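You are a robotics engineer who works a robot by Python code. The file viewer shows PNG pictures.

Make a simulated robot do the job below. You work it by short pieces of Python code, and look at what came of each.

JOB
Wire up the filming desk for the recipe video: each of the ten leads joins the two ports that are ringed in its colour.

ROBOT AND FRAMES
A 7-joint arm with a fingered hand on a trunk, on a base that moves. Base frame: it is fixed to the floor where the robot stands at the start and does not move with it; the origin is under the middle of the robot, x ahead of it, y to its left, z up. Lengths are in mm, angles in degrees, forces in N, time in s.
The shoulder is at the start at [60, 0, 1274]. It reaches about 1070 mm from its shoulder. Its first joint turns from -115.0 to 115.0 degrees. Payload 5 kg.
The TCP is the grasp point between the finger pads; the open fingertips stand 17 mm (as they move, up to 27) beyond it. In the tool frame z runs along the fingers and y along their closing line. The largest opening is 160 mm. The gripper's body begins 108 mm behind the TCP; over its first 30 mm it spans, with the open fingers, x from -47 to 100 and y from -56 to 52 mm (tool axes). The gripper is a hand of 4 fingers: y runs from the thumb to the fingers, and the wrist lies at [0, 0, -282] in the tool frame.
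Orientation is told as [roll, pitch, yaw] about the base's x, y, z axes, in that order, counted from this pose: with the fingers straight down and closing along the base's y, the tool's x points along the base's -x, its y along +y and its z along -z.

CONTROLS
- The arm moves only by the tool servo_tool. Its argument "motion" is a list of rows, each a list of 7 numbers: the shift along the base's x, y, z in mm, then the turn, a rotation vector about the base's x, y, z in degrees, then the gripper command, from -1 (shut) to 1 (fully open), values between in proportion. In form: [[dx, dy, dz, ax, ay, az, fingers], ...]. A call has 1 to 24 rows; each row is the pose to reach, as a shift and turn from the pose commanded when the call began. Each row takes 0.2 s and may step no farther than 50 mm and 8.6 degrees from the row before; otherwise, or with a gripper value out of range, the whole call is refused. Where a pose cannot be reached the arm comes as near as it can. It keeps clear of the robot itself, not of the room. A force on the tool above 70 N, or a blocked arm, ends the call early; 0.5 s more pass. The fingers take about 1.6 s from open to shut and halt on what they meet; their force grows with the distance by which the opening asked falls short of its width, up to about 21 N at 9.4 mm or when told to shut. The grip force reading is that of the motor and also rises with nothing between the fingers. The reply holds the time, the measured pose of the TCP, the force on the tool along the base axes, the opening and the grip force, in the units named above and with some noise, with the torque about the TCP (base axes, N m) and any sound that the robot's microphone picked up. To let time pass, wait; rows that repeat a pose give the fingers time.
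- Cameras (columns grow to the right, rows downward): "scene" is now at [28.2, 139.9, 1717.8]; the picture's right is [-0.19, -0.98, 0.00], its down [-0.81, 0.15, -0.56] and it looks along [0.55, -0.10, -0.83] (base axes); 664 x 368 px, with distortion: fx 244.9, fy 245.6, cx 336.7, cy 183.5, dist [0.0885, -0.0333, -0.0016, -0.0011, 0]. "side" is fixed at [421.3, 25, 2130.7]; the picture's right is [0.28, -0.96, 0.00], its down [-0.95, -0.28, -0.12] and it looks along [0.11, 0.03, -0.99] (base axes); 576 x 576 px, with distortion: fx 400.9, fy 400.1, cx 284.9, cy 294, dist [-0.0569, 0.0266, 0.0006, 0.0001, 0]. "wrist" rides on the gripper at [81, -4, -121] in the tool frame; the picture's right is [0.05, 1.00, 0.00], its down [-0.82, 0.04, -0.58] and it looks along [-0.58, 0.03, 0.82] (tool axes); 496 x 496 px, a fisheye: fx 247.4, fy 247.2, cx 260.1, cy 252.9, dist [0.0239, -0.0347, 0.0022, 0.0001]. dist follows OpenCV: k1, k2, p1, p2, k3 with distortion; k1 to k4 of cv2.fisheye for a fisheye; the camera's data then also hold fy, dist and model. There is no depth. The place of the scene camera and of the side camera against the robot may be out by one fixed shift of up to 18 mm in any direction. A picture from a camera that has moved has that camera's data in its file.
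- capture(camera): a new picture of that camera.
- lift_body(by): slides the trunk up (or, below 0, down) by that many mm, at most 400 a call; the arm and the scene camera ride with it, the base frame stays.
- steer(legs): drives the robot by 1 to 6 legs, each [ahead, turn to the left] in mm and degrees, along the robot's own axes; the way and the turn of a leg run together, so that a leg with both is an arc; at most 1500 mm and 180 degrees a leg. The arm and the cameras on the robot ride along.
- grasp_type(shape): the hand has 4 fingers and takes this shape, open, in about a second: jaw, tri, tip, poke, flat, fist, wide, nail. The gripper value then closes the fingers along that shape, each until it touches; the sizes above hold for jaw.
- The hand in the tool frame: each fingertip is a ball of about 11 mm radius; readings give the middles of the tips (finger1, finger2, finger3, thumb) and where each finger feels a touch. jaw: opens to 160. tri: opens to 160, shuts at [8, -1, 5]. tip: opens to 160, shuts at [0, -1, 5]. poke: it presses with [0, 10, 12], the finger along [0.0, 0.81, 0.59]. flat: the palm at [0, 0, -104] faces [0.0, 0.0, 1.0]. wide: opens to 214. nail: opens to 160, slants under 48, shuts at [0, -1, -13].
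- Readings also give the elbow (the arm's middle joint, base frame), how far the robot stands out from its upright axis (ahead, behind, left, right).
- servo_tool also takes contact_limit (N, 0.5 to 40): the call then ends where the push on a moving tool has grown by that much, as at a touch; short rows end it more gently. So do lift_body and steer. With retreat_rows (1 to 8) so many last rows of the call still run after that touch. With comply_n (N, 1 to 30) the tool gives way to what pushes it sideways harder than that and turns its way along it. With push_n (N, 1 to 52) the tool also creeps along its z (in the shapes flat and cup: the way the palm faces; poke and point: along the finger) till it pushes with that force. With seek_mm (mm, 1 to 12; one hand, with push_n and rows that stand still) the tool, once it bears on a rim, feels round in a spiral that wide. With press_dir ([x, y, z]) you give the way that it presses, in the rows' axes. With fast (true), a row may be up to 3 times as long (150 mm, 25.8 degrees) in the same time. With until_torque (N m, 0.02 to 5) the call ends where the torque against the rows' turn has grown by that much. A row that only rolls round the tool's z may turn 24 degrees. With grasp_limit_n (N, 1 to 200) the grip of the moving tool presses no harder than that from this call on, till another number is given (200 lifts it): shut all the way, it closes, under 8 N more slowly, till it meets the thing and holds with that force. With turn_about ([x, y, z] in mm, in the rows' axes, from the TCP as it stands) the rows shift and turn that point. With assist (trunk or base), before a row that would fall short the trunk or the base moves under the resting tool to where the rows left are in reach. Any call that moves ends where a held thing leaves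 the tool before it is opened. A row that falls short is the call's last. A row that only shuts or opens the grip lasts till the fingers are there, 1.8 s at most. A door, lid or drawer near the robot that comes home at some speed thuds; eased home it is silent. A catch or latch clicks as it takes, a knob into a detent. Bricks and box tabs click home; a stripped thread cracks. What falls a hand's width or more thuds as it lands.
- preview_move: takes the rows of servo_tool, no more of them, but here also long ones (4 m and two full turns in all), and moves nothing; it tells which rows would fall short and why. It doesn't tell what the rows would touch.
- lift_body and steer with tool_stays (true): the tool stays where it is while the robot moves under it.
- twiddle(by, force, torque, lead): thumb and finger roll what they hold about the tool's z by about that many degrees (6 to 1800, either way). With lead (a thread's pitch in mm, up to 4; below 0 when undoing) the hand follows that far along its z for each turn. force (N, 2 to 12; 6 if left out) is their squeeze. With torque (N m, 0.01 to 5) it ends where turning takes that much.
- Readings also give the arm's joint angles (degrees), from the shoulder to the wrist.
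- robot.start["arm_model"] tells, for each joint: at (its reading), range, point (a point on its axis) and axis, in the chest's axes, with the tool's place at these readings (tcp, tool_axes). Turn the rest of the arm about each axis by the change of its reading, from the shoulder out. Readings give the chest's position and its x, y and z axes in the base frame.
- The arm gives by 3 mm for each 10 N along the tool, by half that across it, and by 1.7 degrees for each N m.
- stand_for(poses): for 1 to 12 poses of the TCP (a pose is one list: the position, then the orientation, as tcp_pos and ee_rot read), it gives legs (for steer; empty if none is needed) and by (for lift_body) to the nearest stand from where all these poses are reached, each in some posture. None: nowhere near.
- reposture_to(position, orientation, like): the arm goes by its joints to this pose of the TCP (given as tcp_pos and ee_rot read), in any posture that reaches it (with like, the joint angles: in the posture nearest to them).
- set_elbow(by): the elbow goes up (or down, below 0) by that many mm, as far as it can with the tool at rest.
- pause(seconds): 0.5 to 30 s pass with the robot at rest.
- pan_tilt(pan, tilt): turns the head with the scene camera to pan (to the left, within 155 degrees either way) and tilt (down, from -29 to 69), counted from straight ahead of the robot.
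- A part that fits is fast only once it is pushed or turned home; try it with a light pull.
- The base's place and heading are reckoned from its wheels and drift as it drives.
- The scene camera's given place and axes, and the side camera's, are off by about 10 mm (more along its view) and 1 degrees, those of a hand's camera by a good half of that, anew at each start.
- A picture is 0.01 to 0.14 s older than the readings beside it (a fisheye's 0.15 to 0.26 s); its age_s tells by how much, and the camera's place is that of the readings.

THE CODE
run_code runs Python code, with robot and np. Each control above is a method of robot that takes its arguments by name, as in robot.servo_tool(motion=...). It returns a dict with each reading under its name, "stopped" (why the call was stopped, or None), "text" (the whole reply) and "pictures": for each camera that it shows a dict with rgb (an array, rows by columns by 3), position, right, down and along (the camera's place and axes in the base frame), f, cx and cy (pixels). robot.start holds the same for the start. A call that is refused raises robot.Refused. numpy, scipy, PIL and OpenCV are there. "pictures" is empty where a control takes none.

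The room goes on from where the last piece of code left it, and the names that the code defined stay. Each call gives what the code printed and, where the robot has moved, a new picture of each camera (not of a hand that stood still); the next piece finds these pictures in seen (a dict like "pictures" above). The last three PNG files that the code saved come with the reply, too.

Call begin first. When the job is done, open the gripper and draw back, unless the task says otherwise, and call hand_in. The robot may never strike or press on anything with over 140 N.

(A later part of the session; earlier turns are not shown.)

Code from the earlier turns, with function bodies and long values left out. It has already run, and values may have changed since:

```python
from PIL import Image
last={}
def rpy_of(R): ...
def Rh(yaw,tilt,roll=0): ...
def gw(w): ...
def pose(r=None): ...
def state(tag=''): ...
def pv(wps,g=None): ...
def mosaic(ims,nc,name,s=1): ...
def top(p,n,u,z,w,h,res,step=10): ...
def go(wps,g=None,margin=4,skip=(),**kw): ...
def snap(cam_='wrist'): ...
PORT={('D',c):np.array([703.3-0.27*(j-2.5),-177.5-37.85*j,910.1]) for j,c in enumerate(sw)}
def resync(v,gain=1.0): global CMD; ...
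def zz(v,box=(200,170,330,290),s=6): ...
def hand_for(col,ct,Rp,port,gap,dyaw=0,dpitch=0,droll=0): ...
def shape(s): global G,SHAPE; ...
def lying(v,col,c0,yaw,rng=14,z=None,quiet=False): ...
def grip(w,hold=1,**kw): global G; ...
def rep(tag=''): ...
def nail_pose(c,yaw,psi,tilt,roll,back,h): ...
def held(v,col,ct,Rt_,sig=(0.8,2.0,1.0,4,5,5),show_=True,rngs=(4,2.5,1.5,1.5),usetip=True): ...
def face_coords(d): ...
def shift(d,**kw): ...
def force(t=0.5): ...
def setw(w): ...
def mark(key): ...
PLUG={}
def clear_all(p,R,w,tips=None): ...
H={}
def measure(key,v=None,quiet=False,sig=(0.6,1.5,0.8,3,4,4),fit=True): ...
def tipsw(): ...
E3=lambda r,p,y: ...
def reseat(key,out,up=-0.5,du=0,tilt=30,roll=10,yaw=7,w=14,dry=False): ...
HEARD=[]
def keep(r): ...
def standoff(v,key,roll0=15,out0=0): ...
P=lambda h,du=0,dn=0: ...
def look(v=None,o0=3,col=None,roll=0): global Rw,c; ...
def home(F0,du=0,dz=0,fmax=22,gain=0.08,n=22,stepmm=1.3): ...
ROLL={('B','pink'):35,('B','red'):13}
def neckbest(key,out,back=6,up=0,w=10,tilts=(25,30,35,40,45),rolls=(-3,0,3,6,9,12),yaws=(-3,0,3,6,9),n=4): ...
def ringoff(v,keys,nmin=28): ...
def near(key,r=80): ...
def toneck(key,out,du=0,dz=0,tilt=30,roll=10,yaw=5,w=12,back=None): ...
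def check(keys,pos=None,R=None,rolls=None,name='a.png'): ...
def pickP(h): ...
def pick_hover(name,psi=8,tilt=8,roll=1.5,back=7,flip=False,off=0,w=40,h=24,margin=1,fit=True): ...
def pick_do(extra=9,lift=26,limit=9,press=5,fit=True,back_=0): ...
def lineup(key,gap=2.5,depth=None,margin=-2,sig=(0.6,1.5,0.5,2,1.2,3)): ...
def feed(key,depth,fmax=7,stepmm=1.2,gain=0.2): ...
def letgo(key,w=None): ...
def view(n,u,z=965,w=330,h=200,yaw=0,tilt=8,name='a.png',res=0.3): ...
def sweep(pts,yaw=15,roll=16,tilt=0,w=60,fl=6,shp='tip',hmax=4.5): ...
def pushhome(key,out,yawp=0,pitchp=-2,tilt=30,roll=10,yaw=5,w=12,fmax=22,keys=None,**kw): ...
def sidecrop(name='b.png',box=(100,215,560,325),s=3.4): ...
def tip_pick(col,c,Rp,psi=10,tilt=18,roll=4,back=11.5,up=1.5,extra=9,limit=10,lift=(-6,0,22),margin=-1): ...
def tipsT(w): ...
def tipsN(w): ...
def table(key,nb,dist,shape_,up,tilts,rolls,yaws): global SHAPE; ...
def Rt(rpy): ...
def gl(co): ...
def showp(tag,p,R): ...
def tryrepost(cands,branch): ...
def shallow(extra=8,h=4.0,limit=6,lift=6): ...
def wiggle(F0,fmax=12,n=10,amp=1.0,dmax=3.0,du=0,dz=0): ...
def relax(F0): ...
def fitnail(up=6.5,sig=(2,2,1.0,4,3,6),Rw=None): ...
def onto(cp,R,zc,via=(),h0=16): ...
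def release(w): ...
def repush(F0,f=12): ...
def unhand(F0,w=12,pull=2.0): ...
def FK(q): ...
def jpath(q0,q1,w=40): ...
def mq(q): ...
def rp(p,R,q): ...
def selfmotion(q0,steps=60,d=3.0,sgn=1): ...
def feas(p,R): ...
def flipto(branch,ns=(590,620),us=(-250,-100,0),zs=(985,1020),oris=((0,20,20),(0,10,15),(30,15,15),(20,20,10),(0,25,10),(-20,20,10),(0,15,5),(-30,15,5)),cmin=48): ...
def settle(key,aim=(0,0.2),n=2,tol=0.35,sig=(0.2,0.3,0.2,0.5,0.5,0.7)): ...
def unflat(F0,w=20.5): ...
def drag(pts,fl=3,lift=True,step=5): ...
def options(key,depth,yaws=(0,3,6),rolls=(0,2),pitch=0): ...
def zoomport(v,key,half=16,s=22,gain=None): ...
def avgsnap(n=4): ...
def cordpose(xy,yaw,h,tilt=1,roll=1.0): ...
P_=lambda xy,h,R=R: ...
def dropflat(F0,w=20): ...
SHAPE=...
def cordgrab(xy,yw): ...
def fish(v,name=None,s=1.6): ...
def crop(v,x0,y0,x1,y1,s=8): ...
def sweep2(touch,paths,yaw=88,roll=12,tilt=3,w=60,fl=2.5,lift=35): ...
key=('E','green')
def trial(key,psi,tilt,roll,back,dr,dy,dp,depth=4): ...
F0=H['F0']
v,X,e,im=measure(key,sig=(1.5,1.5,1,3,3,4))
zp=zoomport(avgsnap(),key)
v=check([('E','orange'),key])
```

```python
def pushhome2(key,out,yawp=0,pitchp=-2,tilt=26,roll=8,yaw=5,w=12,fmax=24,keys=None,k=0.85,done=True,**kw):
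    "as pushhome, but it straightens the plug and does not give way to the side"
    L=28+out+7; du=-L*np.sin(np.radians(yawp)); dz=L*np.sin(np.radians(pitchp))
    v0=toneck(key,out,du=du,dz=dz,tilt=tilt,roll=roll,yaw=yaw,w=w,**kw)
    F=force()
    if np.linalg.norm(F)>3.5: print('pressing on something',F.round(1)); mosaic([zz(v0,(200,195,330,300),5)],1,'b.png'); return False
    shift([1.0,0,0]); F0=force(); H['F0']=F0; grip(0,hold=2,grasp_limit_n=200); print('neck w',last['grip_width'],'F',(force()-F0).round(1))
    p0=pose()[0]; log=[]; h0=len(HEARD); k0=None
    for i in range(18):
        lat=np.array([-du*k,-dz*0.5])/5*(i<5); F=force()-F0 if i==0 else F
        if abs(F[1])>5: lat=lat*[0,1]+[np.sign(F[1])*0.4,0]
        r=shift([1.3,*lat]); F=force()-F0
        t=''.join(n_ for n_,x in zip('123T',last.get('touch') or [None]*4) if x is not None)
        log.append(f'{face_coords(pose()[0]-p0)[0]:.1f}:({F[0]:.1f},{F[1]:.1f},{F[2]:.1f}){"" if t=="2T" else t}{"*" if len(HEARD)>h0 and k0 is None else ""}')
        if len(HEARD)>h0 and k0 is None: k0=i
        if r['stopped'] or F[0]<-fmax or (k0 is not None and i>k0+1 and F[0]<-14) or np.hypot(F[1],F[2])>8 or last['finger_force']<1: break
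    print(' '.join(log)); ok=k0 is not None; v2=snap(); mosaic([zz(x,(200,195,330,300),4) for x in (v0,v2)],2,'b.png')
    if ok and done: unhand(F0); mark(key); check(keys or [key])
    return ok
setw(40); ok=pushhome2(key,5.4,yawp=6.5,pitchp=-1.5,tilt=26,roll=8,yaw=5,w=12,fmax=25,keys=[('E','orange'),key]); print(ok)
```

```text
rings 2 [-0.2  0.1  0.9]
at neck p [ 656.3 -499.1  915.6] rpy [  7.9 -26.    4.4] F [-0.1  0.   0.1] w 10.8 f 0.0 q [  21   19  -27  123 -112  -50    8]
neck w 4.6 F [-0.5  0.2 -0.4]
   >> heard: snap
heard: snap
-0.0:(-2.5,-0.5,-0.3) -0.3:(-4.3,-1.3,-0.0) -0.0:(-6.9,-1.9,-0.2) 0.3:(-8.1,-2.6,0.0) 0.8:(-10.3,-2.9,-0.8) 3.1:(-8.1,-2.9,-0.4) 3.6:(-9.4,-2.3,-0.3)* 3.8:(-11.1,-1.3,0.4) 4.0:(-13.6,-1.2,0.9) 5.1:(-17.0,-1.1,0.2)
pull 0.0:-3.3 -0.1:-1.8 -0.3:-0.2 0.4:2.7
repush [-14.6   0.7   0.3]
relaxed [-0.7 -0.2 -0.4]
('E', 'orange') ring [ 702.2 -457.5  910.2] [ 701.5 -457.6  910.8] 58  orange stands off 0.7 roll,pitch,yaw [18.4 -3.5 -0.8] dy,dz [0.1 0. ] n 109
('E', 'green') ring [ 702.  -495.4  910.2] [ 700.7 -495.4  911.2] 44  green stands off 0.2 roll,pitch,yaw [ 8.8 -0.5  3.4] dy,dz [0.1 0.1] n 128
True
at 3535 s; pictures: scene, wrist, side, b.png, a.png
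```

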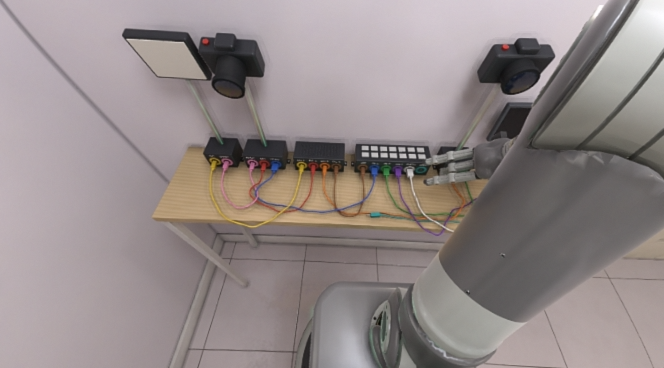

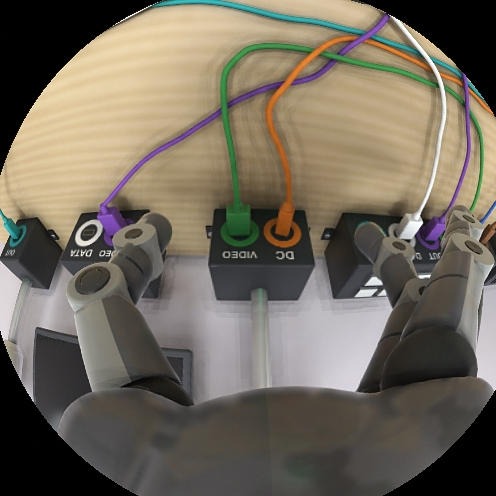

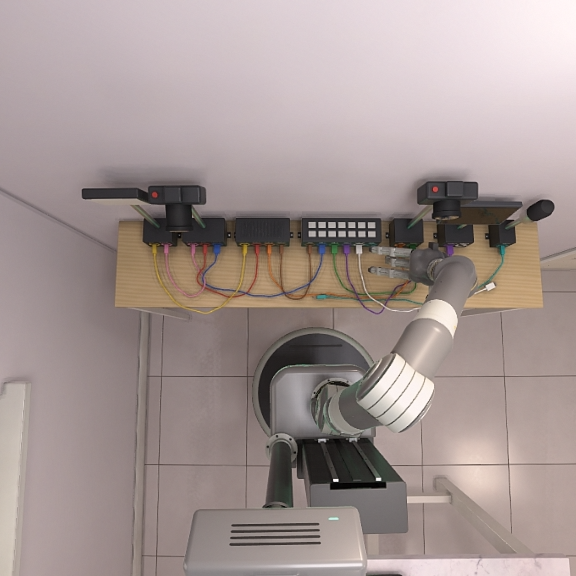

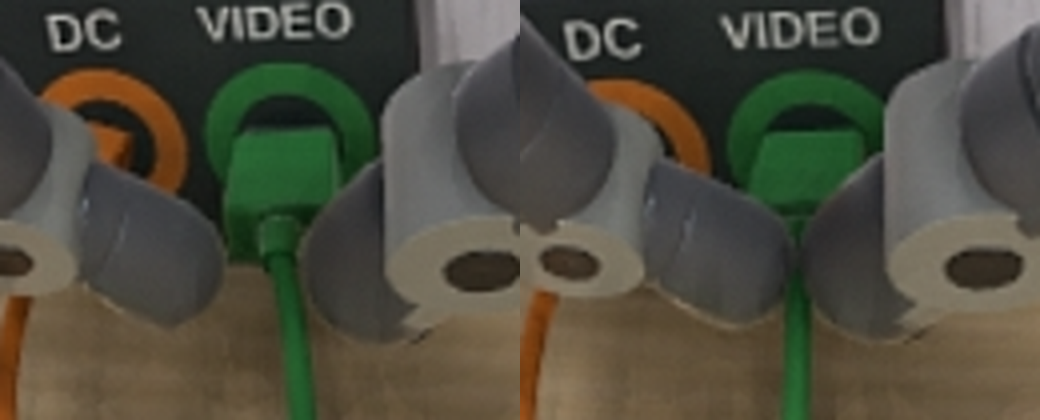

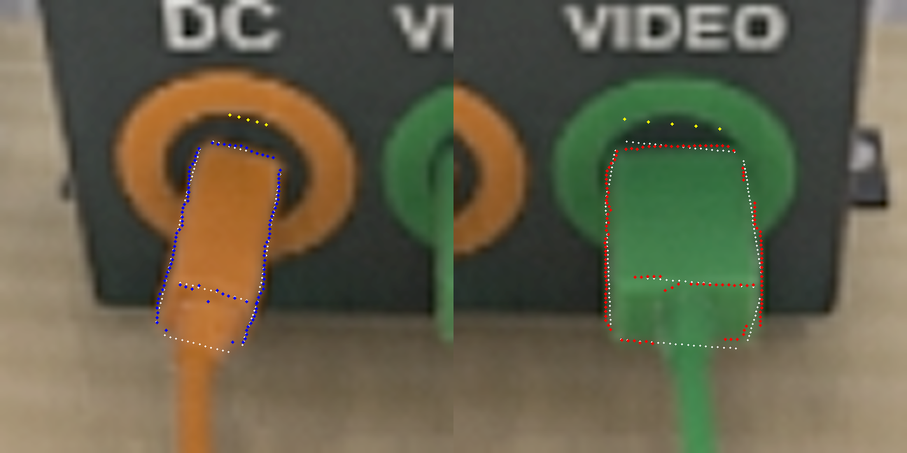

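```python
ROLL[('E','green')]=0
v1=view(590,-690,z=995,w=380,h=230,name='a.png',res=0.3); state()
c,yaw,ov=lying(v1,'white',(570,-733),-75); mosaic([ov],1,'b.png')
```

```text
p [ 589.7 -687.9  994.8] rpy [-0.1 -8.2  0.1] F [ 0.1  0.  -0.1] w 127.7 f 0.1 q [  26   26  -37   96 -134  -71   37]
white lying at [ 573.5 -745.3  886.5] yaw -66.3 cover 0.75 n 51 med 0.38
at 3538 s; pictures: scene, wrist, side, a.png, b.png
```

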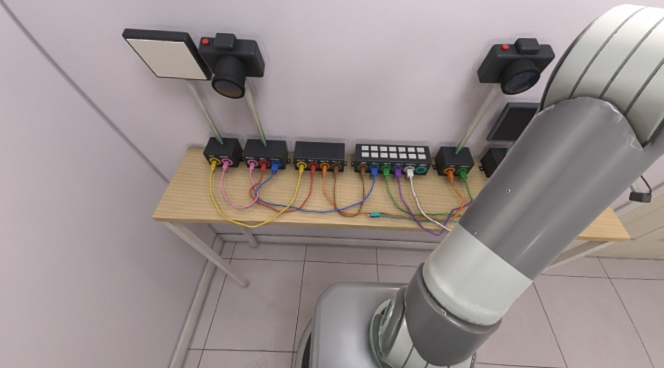

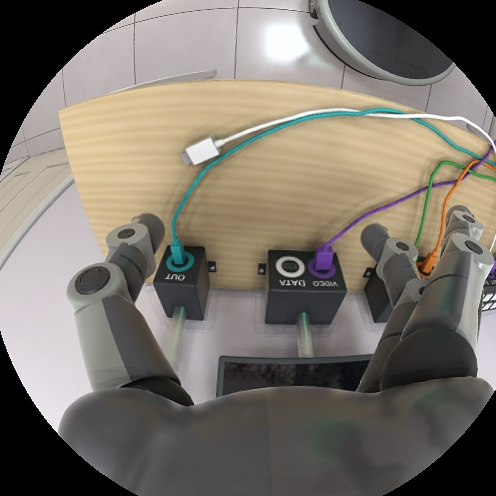

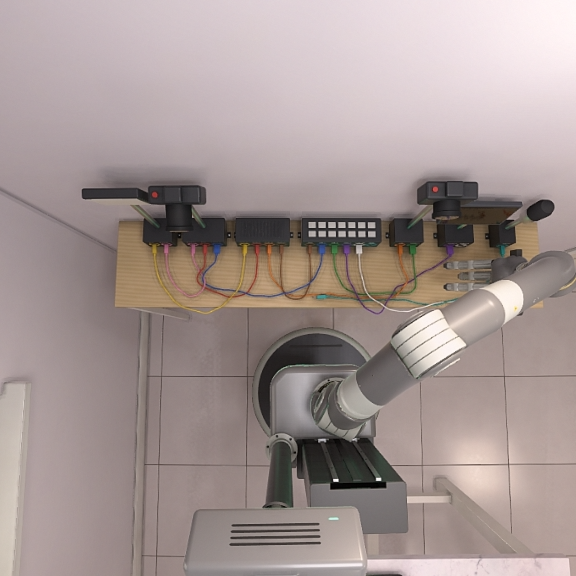

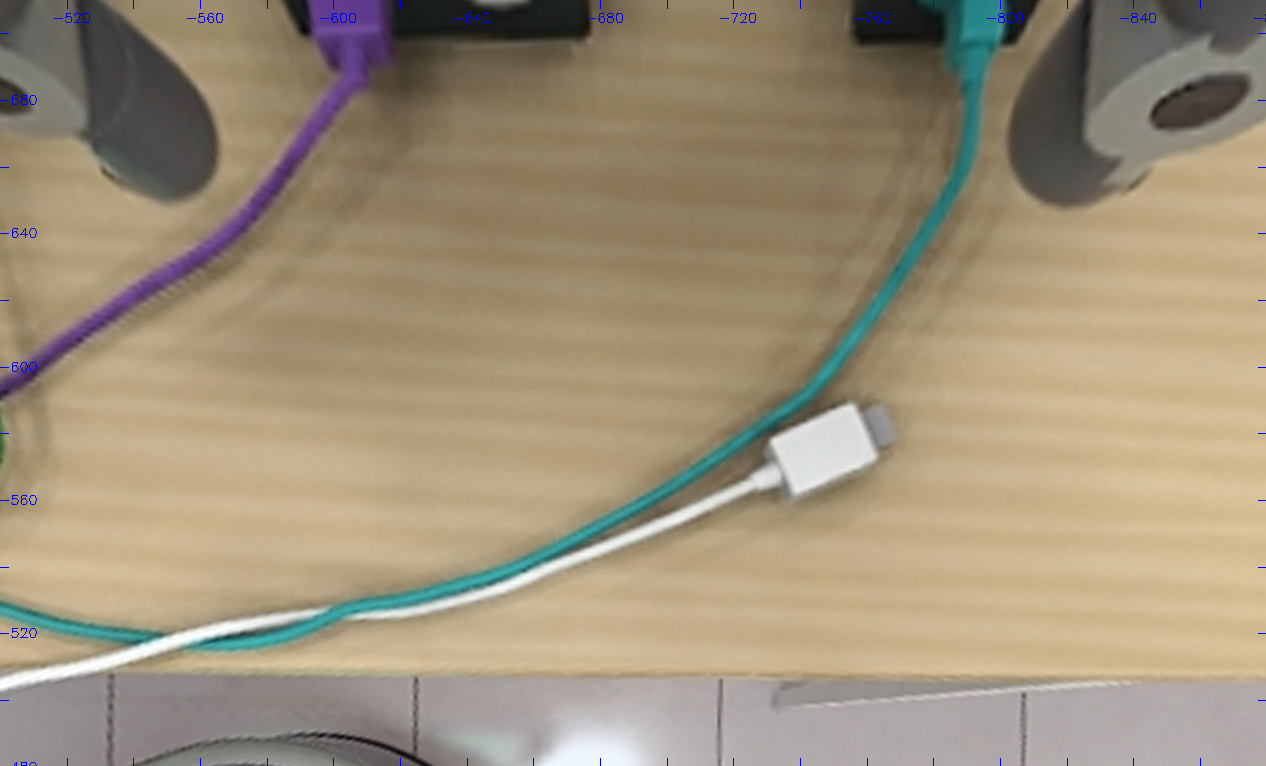

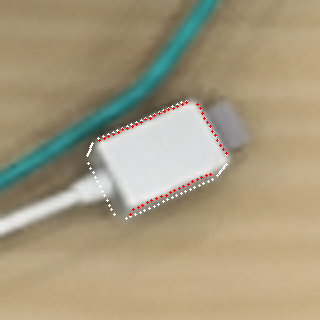

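```python
go([((570,-760,985),Rh(70,3,12))],margin=2,g=gw(60))
vs=sweep2((606,-782),[[(604,-776),(590,-765),(568,-758),(556,-755)]],yaw=80,roll=12,tilt=3,dz0=1.6,fl=3)
v=view(580,-720,z=985,w=300,h=200,name='a.png',res=0.25,yaw=20); state()
Image.fromarray(top(vs[0],570,-720,883,260,140,0.3,20)).save('b.png')
```

```text
thumb down at 2.8 [ 0.3 -0.4  2. ]
swept p [ 515.9 -749.2  911.5] rpy [12.  -3.1 80. ] F [-0.8 -1.2 -0.2] w 59.6 f 0.0 q [  41   42  -26   83 -146  -82  -33]
 p [ 580.5 -719.7  985.3] rpy [-0.2 -8.1 20.1] F [-0.2  0.2  0.3] w 129.7 f 0.1 q [  34   31  -34   90 -131  -77   16]
at 3561 s; pictures: scene, wrist, side, a.png, b.png
```

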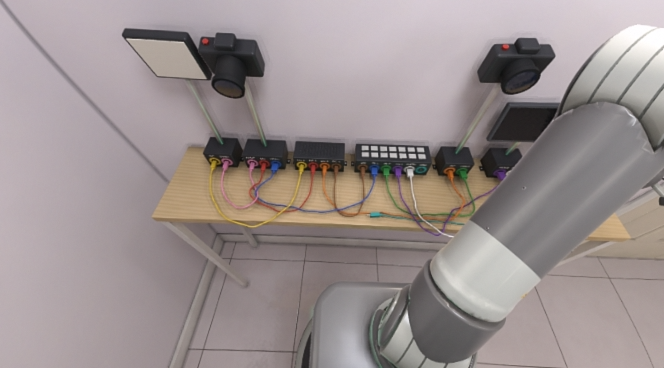

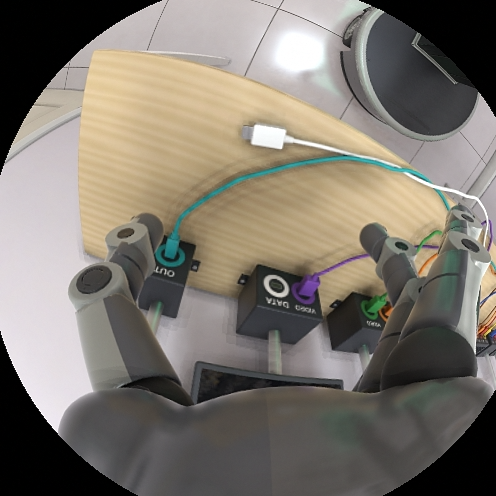

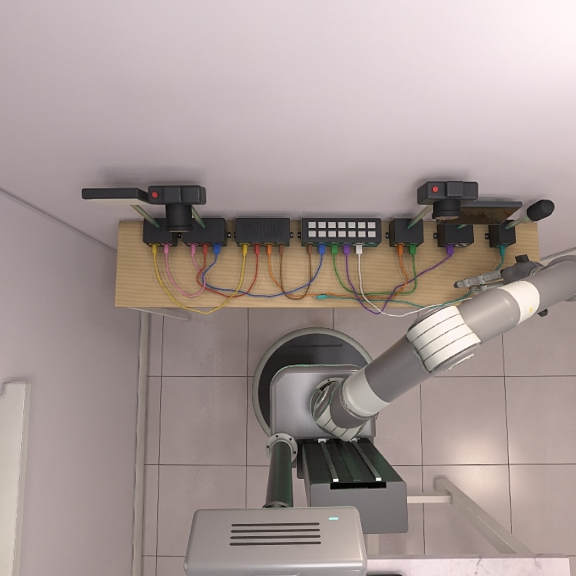

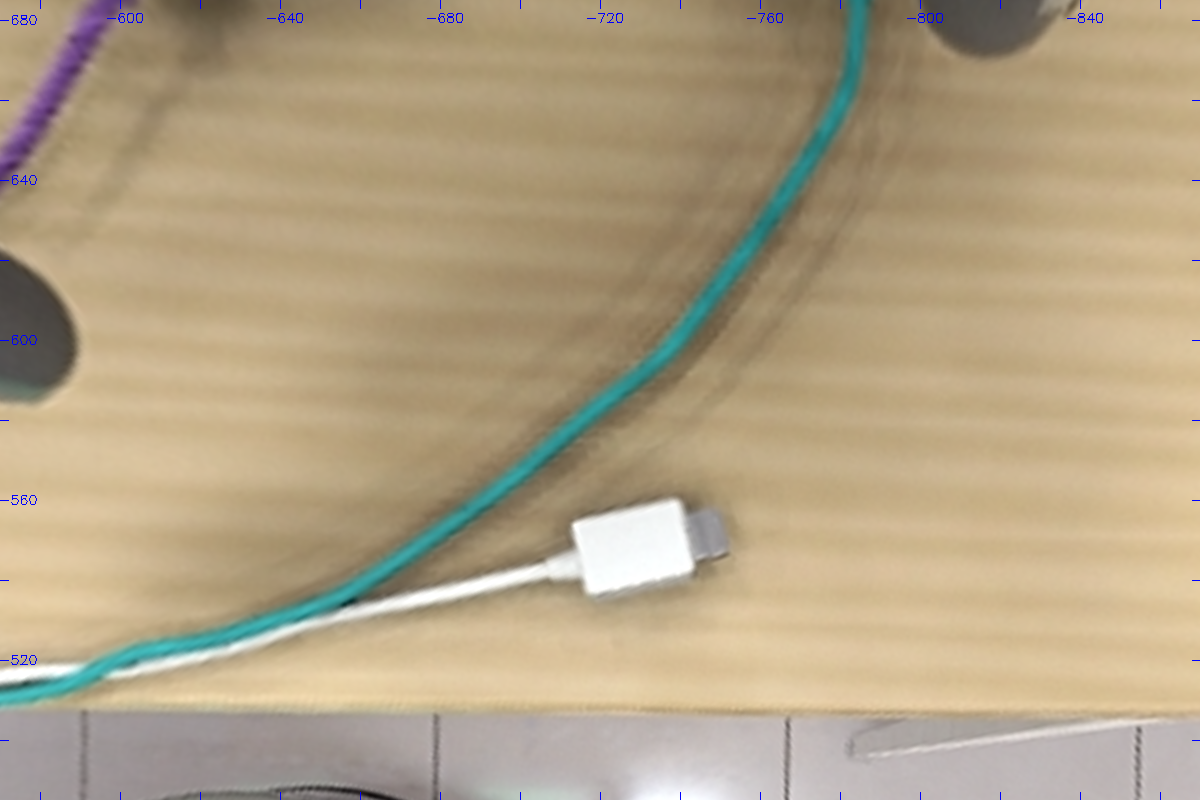

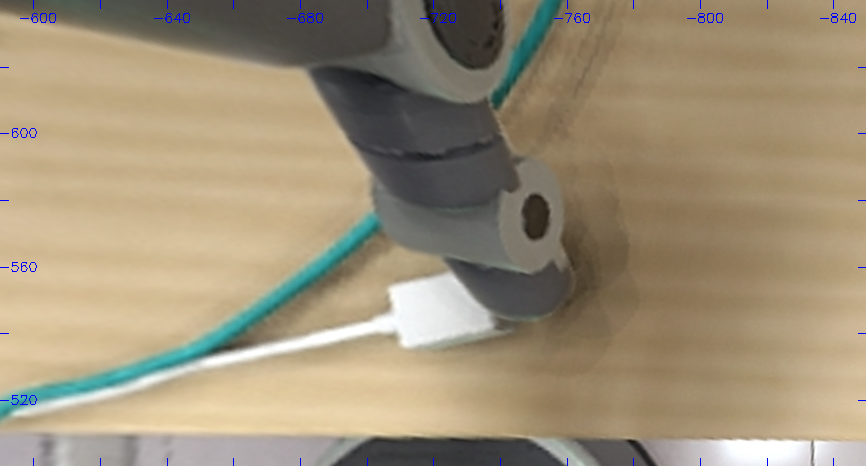

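```python
c,yaw,ov=lying(v,'white',(548,-728),-77); PLUG['white R']=(c,yaw)
key=('F','white')
_sh=SHAPE; SHAPE='nail'
try:
    for psi in (14,18): p,R=nail_pose(c,yaw,psi,8,1.5,7.5,0); print(psi,{k:x for k,x in clear_all(p,R,30).items() if k[1]!='table'},feas(p,R))
    for t in (5,8,11): print(t,trial(key,10,t,1.5,8,3,4,-1))
finally: SHAPE=_sh
wps=[((565,-722,985),Rh(-60,8,1.5))]; print(pv(wps)); go(wps,margin=2,g=gw(60)); shape('nail'); setw(38)
v,ov=pick_hover('white R',psi=16,tilt=8,roll=1.5,back=7.5,w=38); mosaic([ov],1,'a.png'); Image.fromarray(top(v,560,-725,886,140,110,0.15,10)).save('b.png')
```

```text
white lying at [ 547.2 -729.3  886.5] yaw -77.9 cover 0.88 n 45 med 0.48
14 {} {1: np.float64(42.55836583088626), -1: np.float64(17.42536506237434)}
18 {} {1: np.float64(42.592197360491184), -1: np.float64(18.4370049861557)}
5 {('f2', 'pFpurple'): -1.8, ('f2', 'rFpurple'): -0.7, ('th', 'F'): 9.1, ('f1', 'table'): 11.0}
8 {('f2', 'pFpurple'): -1.6, ('f2', 'rFpurple'): -0.6, ('th', 'F'): 9.3, ('f1', 'table'): 9.6}
11 {('f2', 'pFpurple'): -1.4, ('f2', 'rFpurple'): -0.6, ('f1', 'table'): 8.2, ('th', 'F'): 9.5}
(11, 'every row is in reach')
white lying at [ 546.1 -727.9  886.5] yaw -76.8 cover 0.61 n 41 med 0.19
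hover p [ 545.7 -724.5  902.6] rpy [  1.4  -8.1 -62. ] F [ 0.   0.1 -0. ] w 38.1 f 0.0 q [  21   36  -48  104 -127  -56   80]
{}
at 3570 s; pictures: scene, wrist, side, a.png, b.png
```

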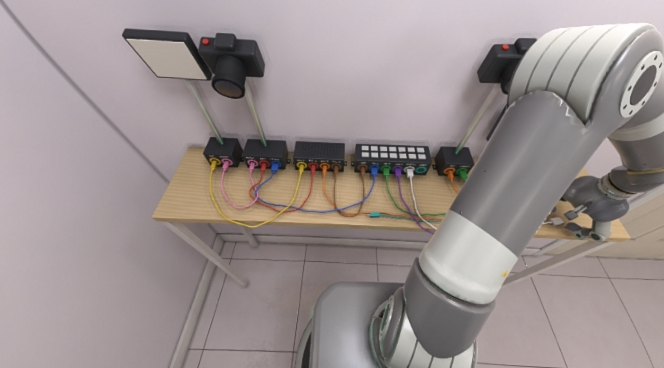

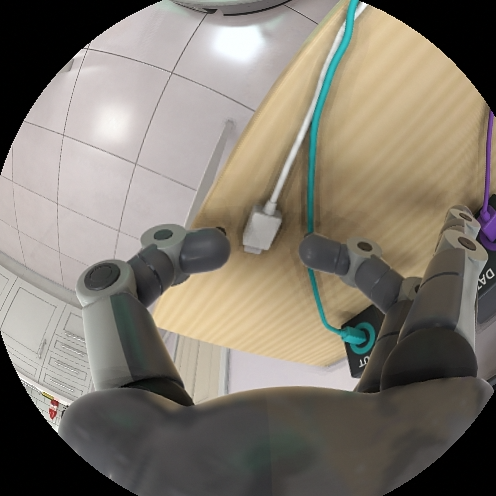

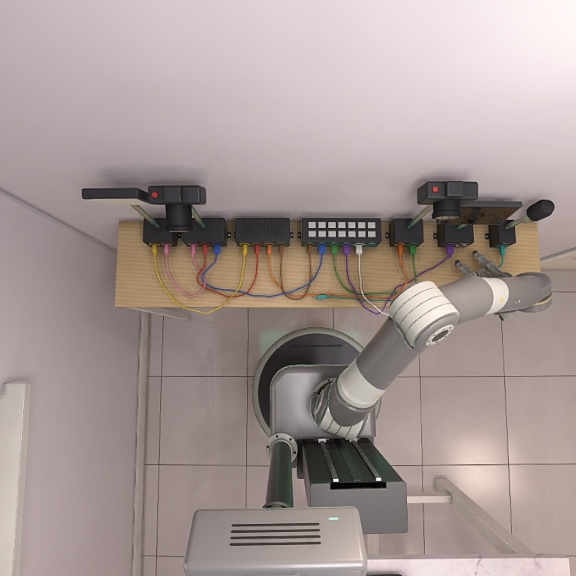

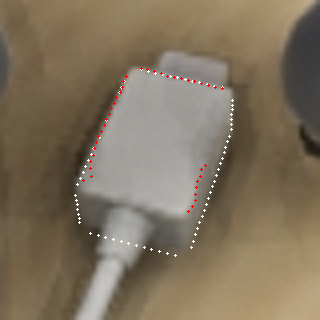

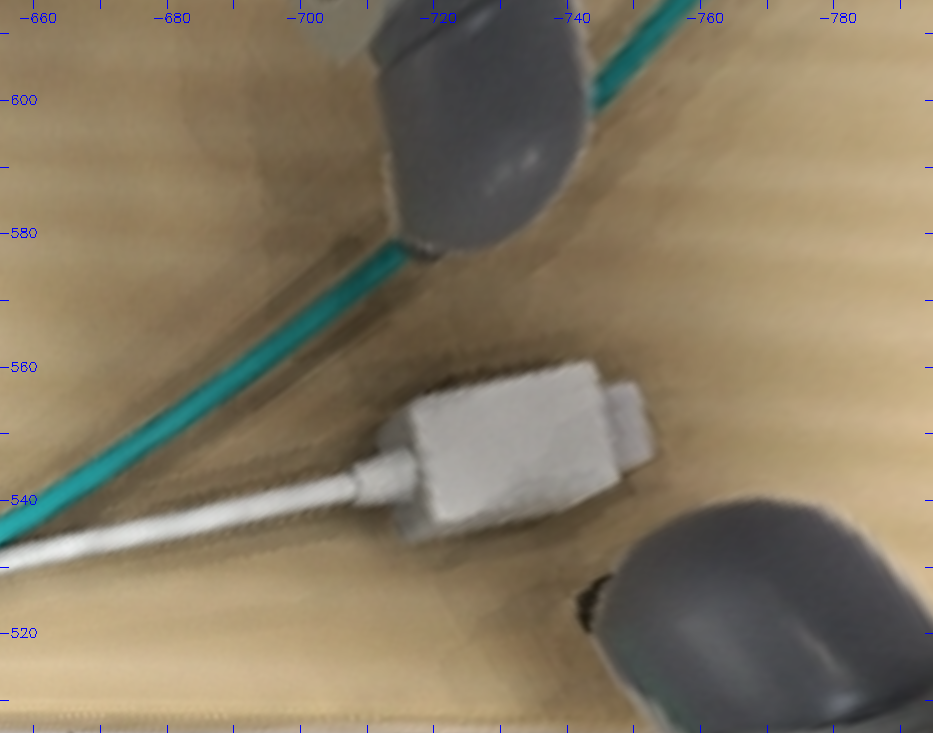

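```python
PLUG['white R']=(np.array([547.0,-729.0,886.5]),-76.8); H['off']=-0.3
ims=pick_do(extra=5,lift=26,limit=8,press=6); mosaic(ims,len(ims),'a.png'); rep()
options(key,4,yaws=(2,4),rolls=(2,4),pitch=-1)
```

```text
down: pinch height 12.5 off [-8.4  1.4  6.5]
lifted p [ 548.2 -720.8  902.9] rpy [  1.5  -7.9 -60.9] F [-0.2  0.3 -0.5] w 15.4 f 8.5 q [  20   36  -48  104 -126  -56   80]
white held: d [ 0.5 -0.5 -0.3  2.8  2.7 -5.3] n 48 5 med 0.18 rpy [  1.5   2.6 -71.2] pinch [-8.1  0.5  5.8]
skew 10.6
 p [ 548.2 -720.8  902.9] rpy [  1.5  -7.9 -60.9] F [-0.2  0.3 -0.5] w 15.4 f 8.5 q [  20   36  -48  104 -126  -56   80]
   tips [[30.0, 103.7, 1.9], [-0.1, 17.8, -13.4], [-30.2, 96.2, 3.8], [-0.1, -20.4, -13.4]]
   f2 at [1.9, 9.1, -11.7] rel [ 2.  -8.7  1.7] world [ 554.1 -713.5  914.5]
   th at [-1.1, -11.2, -10.5] rel [-1.   9.2  2.9] world [ 538.  -726.1  913.2]
roll 2 yaw 2 [  1. -12.  12.] {('f2', 'pFpurple'): -2.3, ('f2', 'rFpurple'): -1.7, ('f1', 'table'): 5.7, ('th', 'F'): 9.9}
roll 2 yaw 4 [  1. -12.  14.] {('f2', 'pFpurple'): -1.4, ('f2', 'rFpurple'): -1.2, ('f1', 'table'): 5.7, ('th', 'F'): 9.1}
roll 4 yaw 2 [  3. -12.  12.] {('f2', 'pFpurple'): -1.8, ('f2', 'rFpurple'): -0.7, ('f1', 'table'): 9.2, ('th', 'F'): 10.0}
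roll 4 yaw 4 [  3. -12.  14.] {('f2', 'pFpurple'): -0.8, ('f2', 'rFpurple'): 0.1, ('th', 'F'): 9.1, ('f1', 'table'): 9.2}
at 3580 s; pictures: scene, wrist, side, a.png
```

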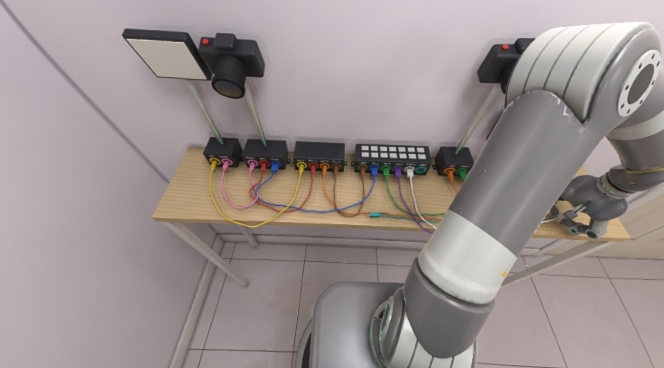

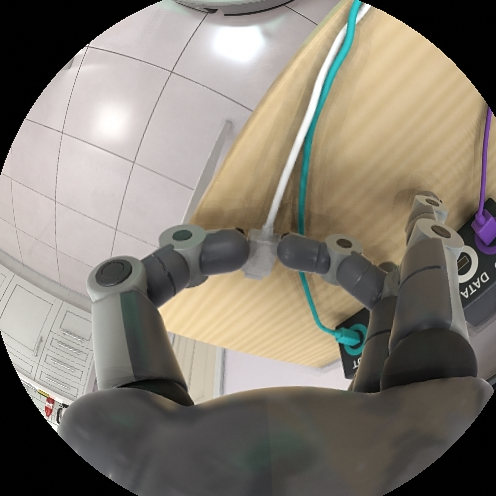

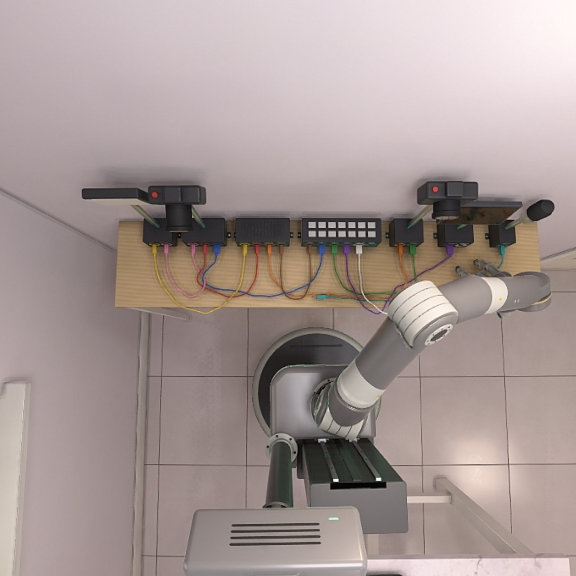

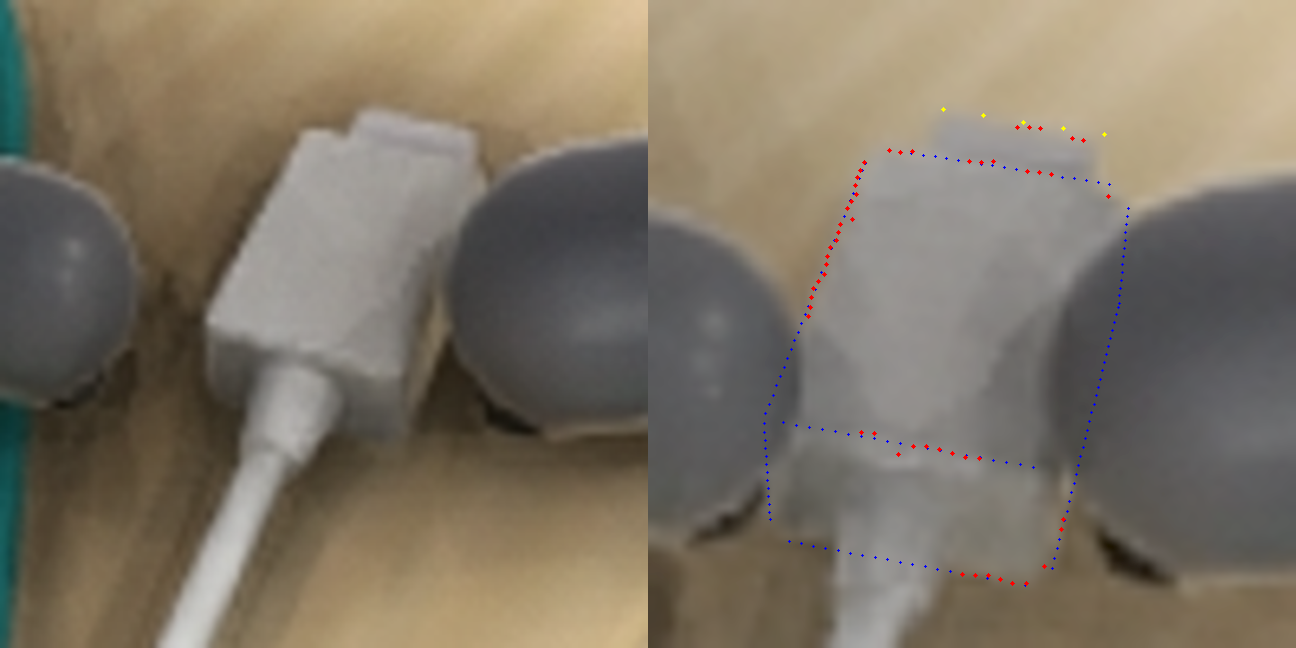

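```python
ang=dict(dyaw=4,dpitch=-1.0,droll=3); H['ang']=ang; H['X']=PORT[key].copy()
r=go([((553,-738,915),Rh(-60,8,4)),((566,-760,922),Rh(-52,8,7))],step=5,astep=2,margin=2,contact_limit=2.0); state()
v=snap(); H['ct'],H['Rp'],im0=held(v,'white',H['ct'],H['Rp'],sig=(0.8,1.5,1,3,3,4)); a_=fish(v,s=1.3)
r=go([((600,-742,930),Rh(-25,10,8)),((625,-700,934),Rh(-2,11,7))],step=5,astep=2.5,margin=2,contact_limit=2.0); state()
v=snap(); H['ct'],H['Rp'],im1=held(v,'white',H['ct'],H['Rp'],sig=(0.8,1.5,1,3,3,4)); mosaic([a_,fish(v,s=1.3)],2,'b.png'); mosaic([im0,im1],2,'a.png')
```

```text
p [ 566.3 -760.6  921.7] rpy [  7.   -8.3 -52. ] F [-0.8  0.  -0.1] w 15.4 f 8.3 q [  31   39  -42   93 -120  -66   71]
white held: d [ 0.2  0.2 -0.2  0.4 -0.4 -0.8] n 52 4 med 0.24 rpy [  7.2   2.9 -62.1] pinch [-8.3  0.3  6.1]
 p [ 624.9 -701.3  932.9] rpy [  7.1 -10.8  -2.3] F [-0.5  0.1 -0.3] w 15.4 f 8.0 q [  34   37  -31   90 -124  -74   35]
white held: d [ 0.2 -0.  -0.3  1.4 -0.5  1. ] n 65 3 med 0.23 rpy [  9.1  -0.3 -11.3] pinch [-8.5  0.3  6.4]
at 3589 s; pictures: scene, wrist, side, b.png, a.png
```

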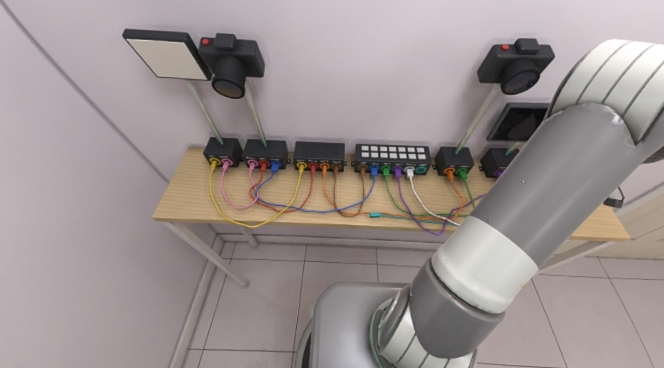

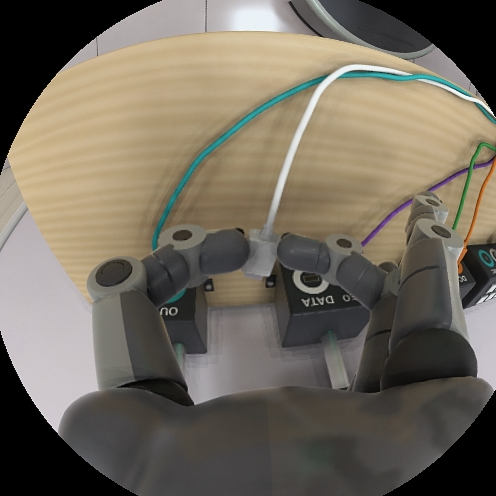

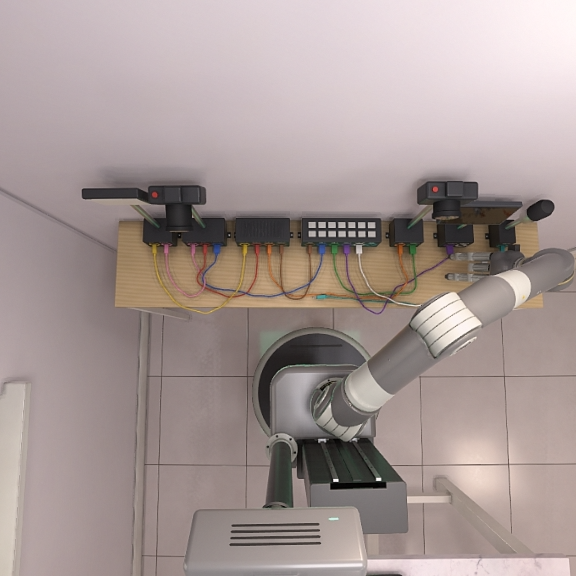

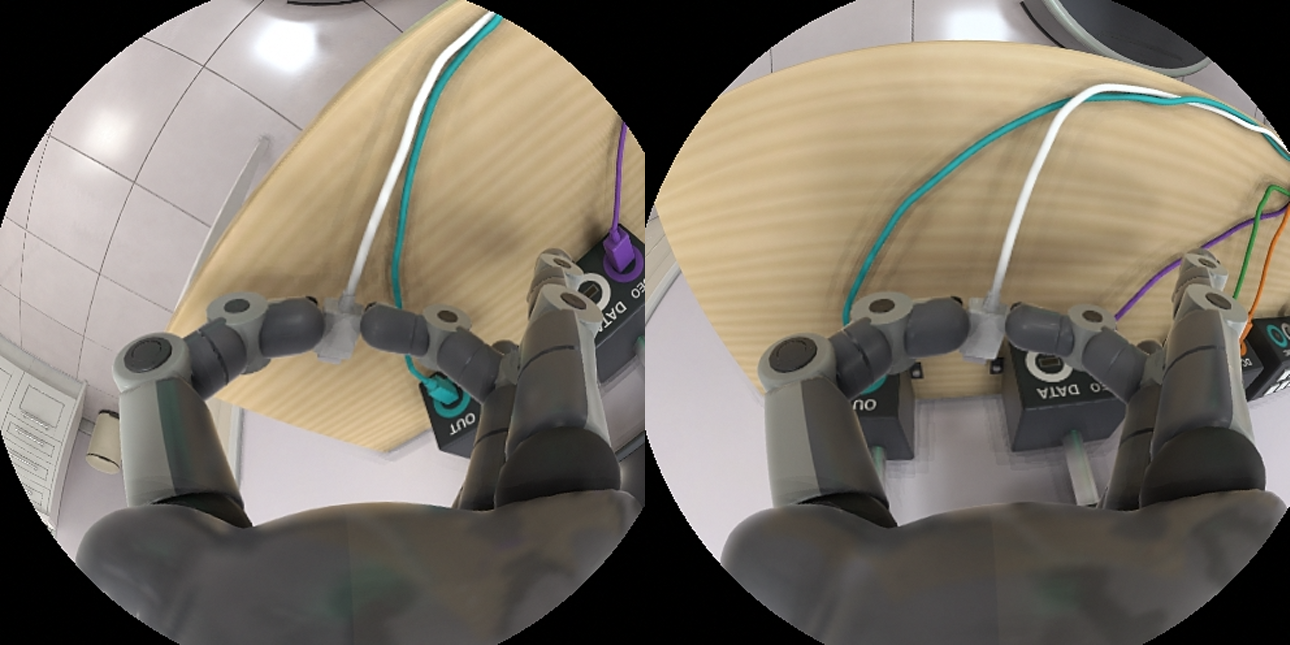

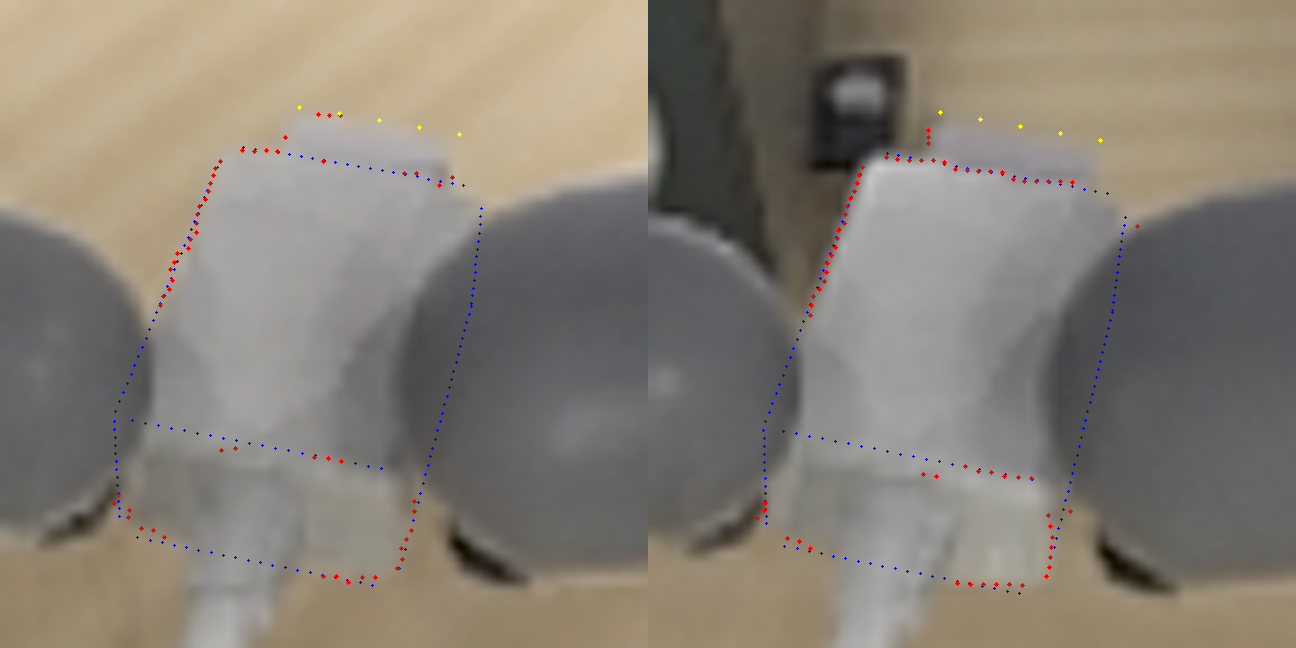

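```python
H['Rp']=E3(1.5,-7.9,-60.9).T@E3(0.5,1.2,-70.7)
ang=dict(dyaw=4,dpitch=-1.0,droll=3); H['ang']=ang
p,R=hand_for('white',H['ct'],H['Rp'],PORT[key],13,**ang); print(p,rpy_of(R))
r=go([((645,-665,936),Rh(10,10,6)),(p+[-2,0,32],R)],step=5,astep=2.5,margin=2,contact_limit=2.0); state()
v=snap(); resync(v,.7)
r=go([(p+[0,0,15],R),(p+[0,0,5],R)],step=3,margin=0.5,contact_limit=1.8); rep()
v,X,e,im=measure(key,sig=(0.6,0.8,0.4,0.3,0.5,1.5)); resync(v,.7); mosaic([im],1,'a.png'); mosaic([zoomport(avgsnap(),key)],1,'b.png')
```

```text
[ 670.51 -649.94  916.35] [ 176.38   10.49 -166.96]
Traceback (most recent call last):
  File "code435", line 4, in <module>
    r=go([((645,-665,936),Rh(10,10,6)),(p+[-2,0,32],R)],step=5,astep=2.5,margin=2,contact_limit=2.0); state()
  File "code19", line 36, in go
    if c[0]<margin: raise RuntimeError(f'clearance {c} at {p.round(0)} {rpy_of(R).round(0)}')
                    ^^^^^^^^^^^^^^^^^^^^^^^^^^^^^^^^^^^^^^^^^^^^^^^^^^^^^^^^^^^^^^^^^^^^^^^^^
RuntimeError: clearance (0.0, 'wrist', 'mon') at [ 648. -663.  937.] [ 5. 11. 12.]
at 3589 s; pictures: none, as the robot has not moved
```

```python
print(rpy_of(Rh(-60.9,7.9,1.5)))
H['Rp']=Rh(-60.9,7.9,1.5).T@E3(0.5,1.2,-70.7)
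p,R=hand_for('white',H['ct'],H['Rp'],PORT[key],13,**ang); print(p,rpy_of(R)); assert abs(rpy_of(R)[2]-13)<5
r=go([((645,-665,936),Rh(10,10,6)),(p+[-2,0,32],R)],step=5,astep=2.5,margin=2,contact_limit=2.0); state()
v=snap(); resync(v,.7)
r=go([(p+[0,0,15],R),(p+[0,0,5],R)],step=3,margin=0.5,contact_limit=1.8); rep()
v,X,e,im=measure(key,sig=(0.6,0.8,0.4,0.3,0.5,1.5)); resync(v,.7); mosaic([im],1,'a.png'); mosaic([zoomport(avgsnap(),key)],1,'b.png')
```

```text
[  1.5  -7.9 -60.9]
[ 658.34 -652.02  902.48] [  3.62 -10.49  13.04]
 p [ 657.2 -651.1  934.1] rpy [  3.6 -10.3  13.1] F [ 0.4  0.5 -0.3] w 12.5 f 7.6 q [  28   34  -30   93 -128  -70   26]
 p [ 658.6 -652.6  906.6] rpy [  3.6 -10.7  13.1] F [-0.6 -0.4 -0.1] w 12.6 f 8.5 q [  28   36  -30   94 -127  -67   23]
   tips [[30.0, 103.7, 1.9], [0.2, 15.7, -11.8], [-30.1, 94.0, 4.5], [0.4, -19.1, -14.6]]
   f2 at [-1.2, 8.1, -3.8] rel [-1.4 -7.6  8. ] world [ 657.2 -644.8  911. ]
   th at [-1.8, -11.6, -3.6] rel [-2.2  7.5 11. ] world [ 662.5 -663.8  909.7]
white held: d [-0.8  1.7 -0.2  0.  -0.1  2.1] n 45 7 med 0.37 rpy [ 3.  -1.6  5.8] pinch [-8.  -2.2  6.4]
ring [ 700.8 -651.1  910.3] Xr [ 701.4 -650.9  909.9] n 34
tip-port [-14.5   1.9   3.9]
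at 3597 s; pictures: scene, wrist, side, a.png, b.png
```

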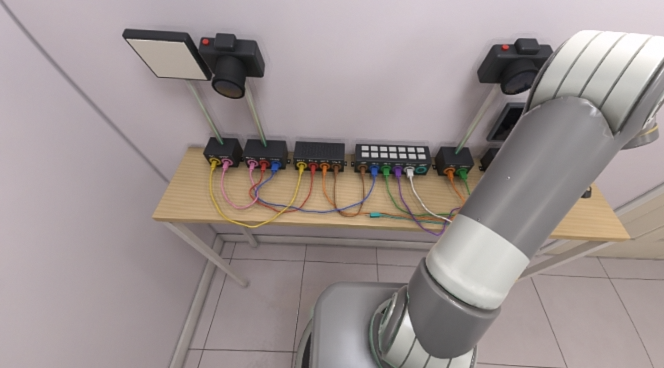

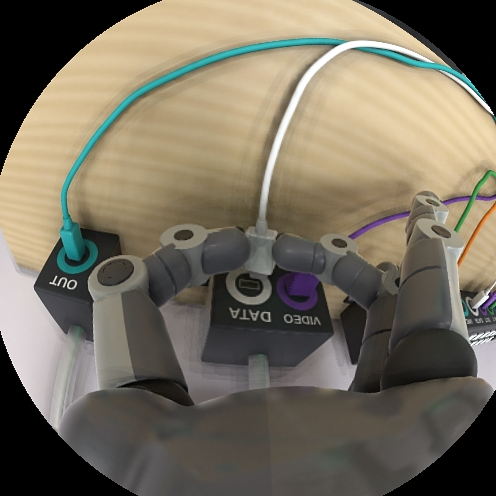

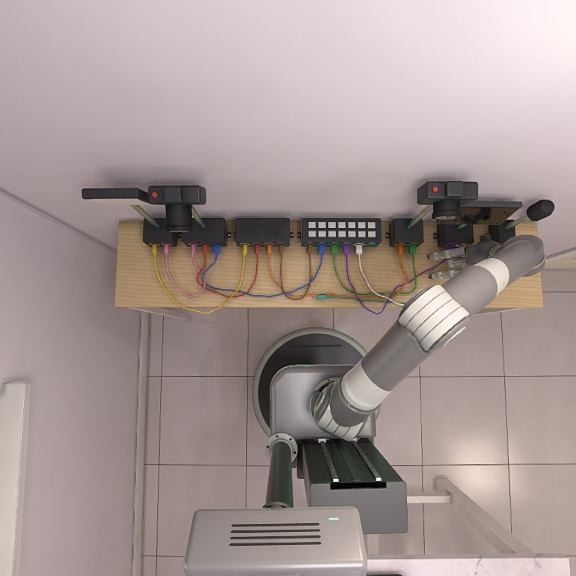

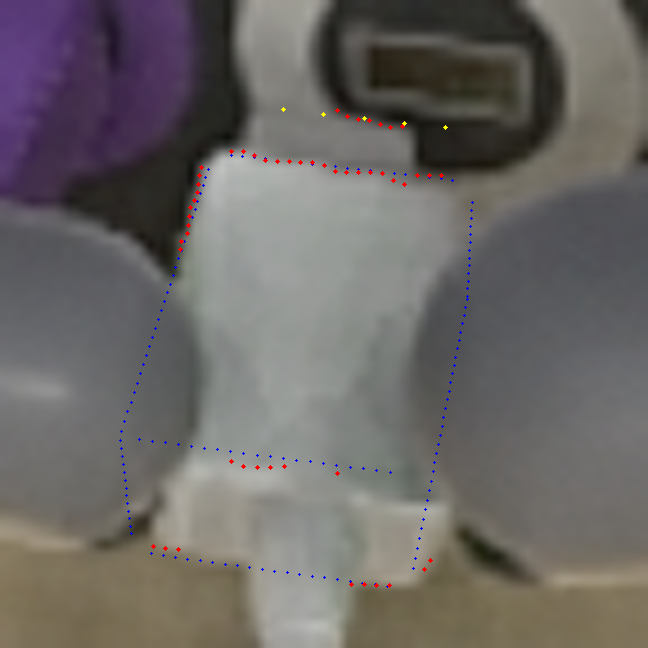

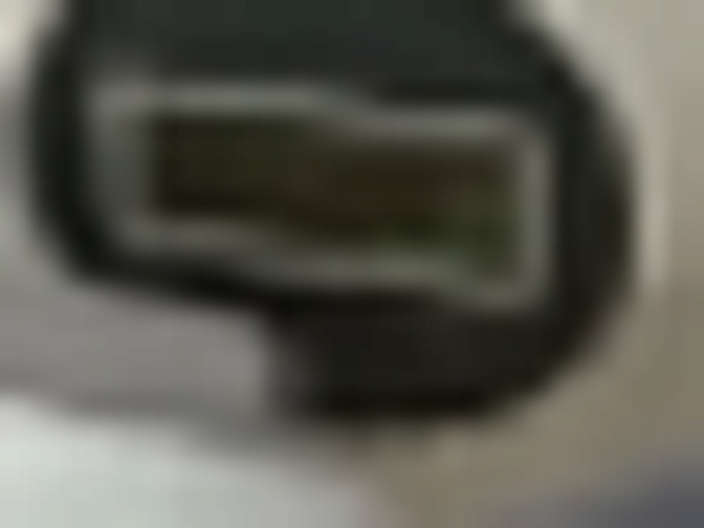

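```python
v=avgsnap(); ct0,Rp0=H['ct'].copy(),H['Rp'].copy(); ims=[]; cands=[]
for dz,pit in ((1,0),(3,0),(3,-6),(5,0),(3,6)):
    Rp_=Rh(0,8,0).T@E3(0,pit,-2); mid=np.array([0.3,-1.2,-13.2]); ct_=mid+Rp_@[8,0,-(6+dz)]
    a,b,im=held(v,'white',ct_,Rp_,sig=(2,1.5,2,5,6,6),rngs=(4,3,2,1.5,1.5)); cands.append((a,b)); ims.append(im)
mosaic(ims[:4],2,'a.png',0.9); mosaic([zz(v,(215,205,310,300),9)],1,'b.png')
```

```text
white held: d [ 0.7 -0.4 -3.9  3.8 -3.7  1.6] n 48 14 med 0.35 rpy [ 7.3 -6.6 13. ] pinch [-8.4  0.3 11. ]
white held: d [ 1.4 -0.5 -2.7  3.9 -3.9  1.7] n 47 13 med 0.39 rpy [ 7.3 -6.8 13. ] pinch [-9.2  0.4 11.9]
white held: d [ 1.2 -0.5 -3.1  3.9  1.5  1.5] n 47 15 med 0.31 rpy [ 7.3 -7.3 12.9] pinch [-9.2  0.4 12.2]
white held: d [ 1.9 -0.6 -1.7  3.7 -4.7  1.7] n 47 15 med 0.29 rpy [ 7.2 -7.6 12.9] pinch [-9.7  0.4 12.9]
white held: d [ 1.6 -0.3  0.9  2.6  4.7  1. ] n 15 12 med 0.2 rpy [ 6.3  7.9 13.5] pinch [-9.4 -0.1  8.1]
at 3600 s; pictures: scene, wrist, side, a.png, b.png
```

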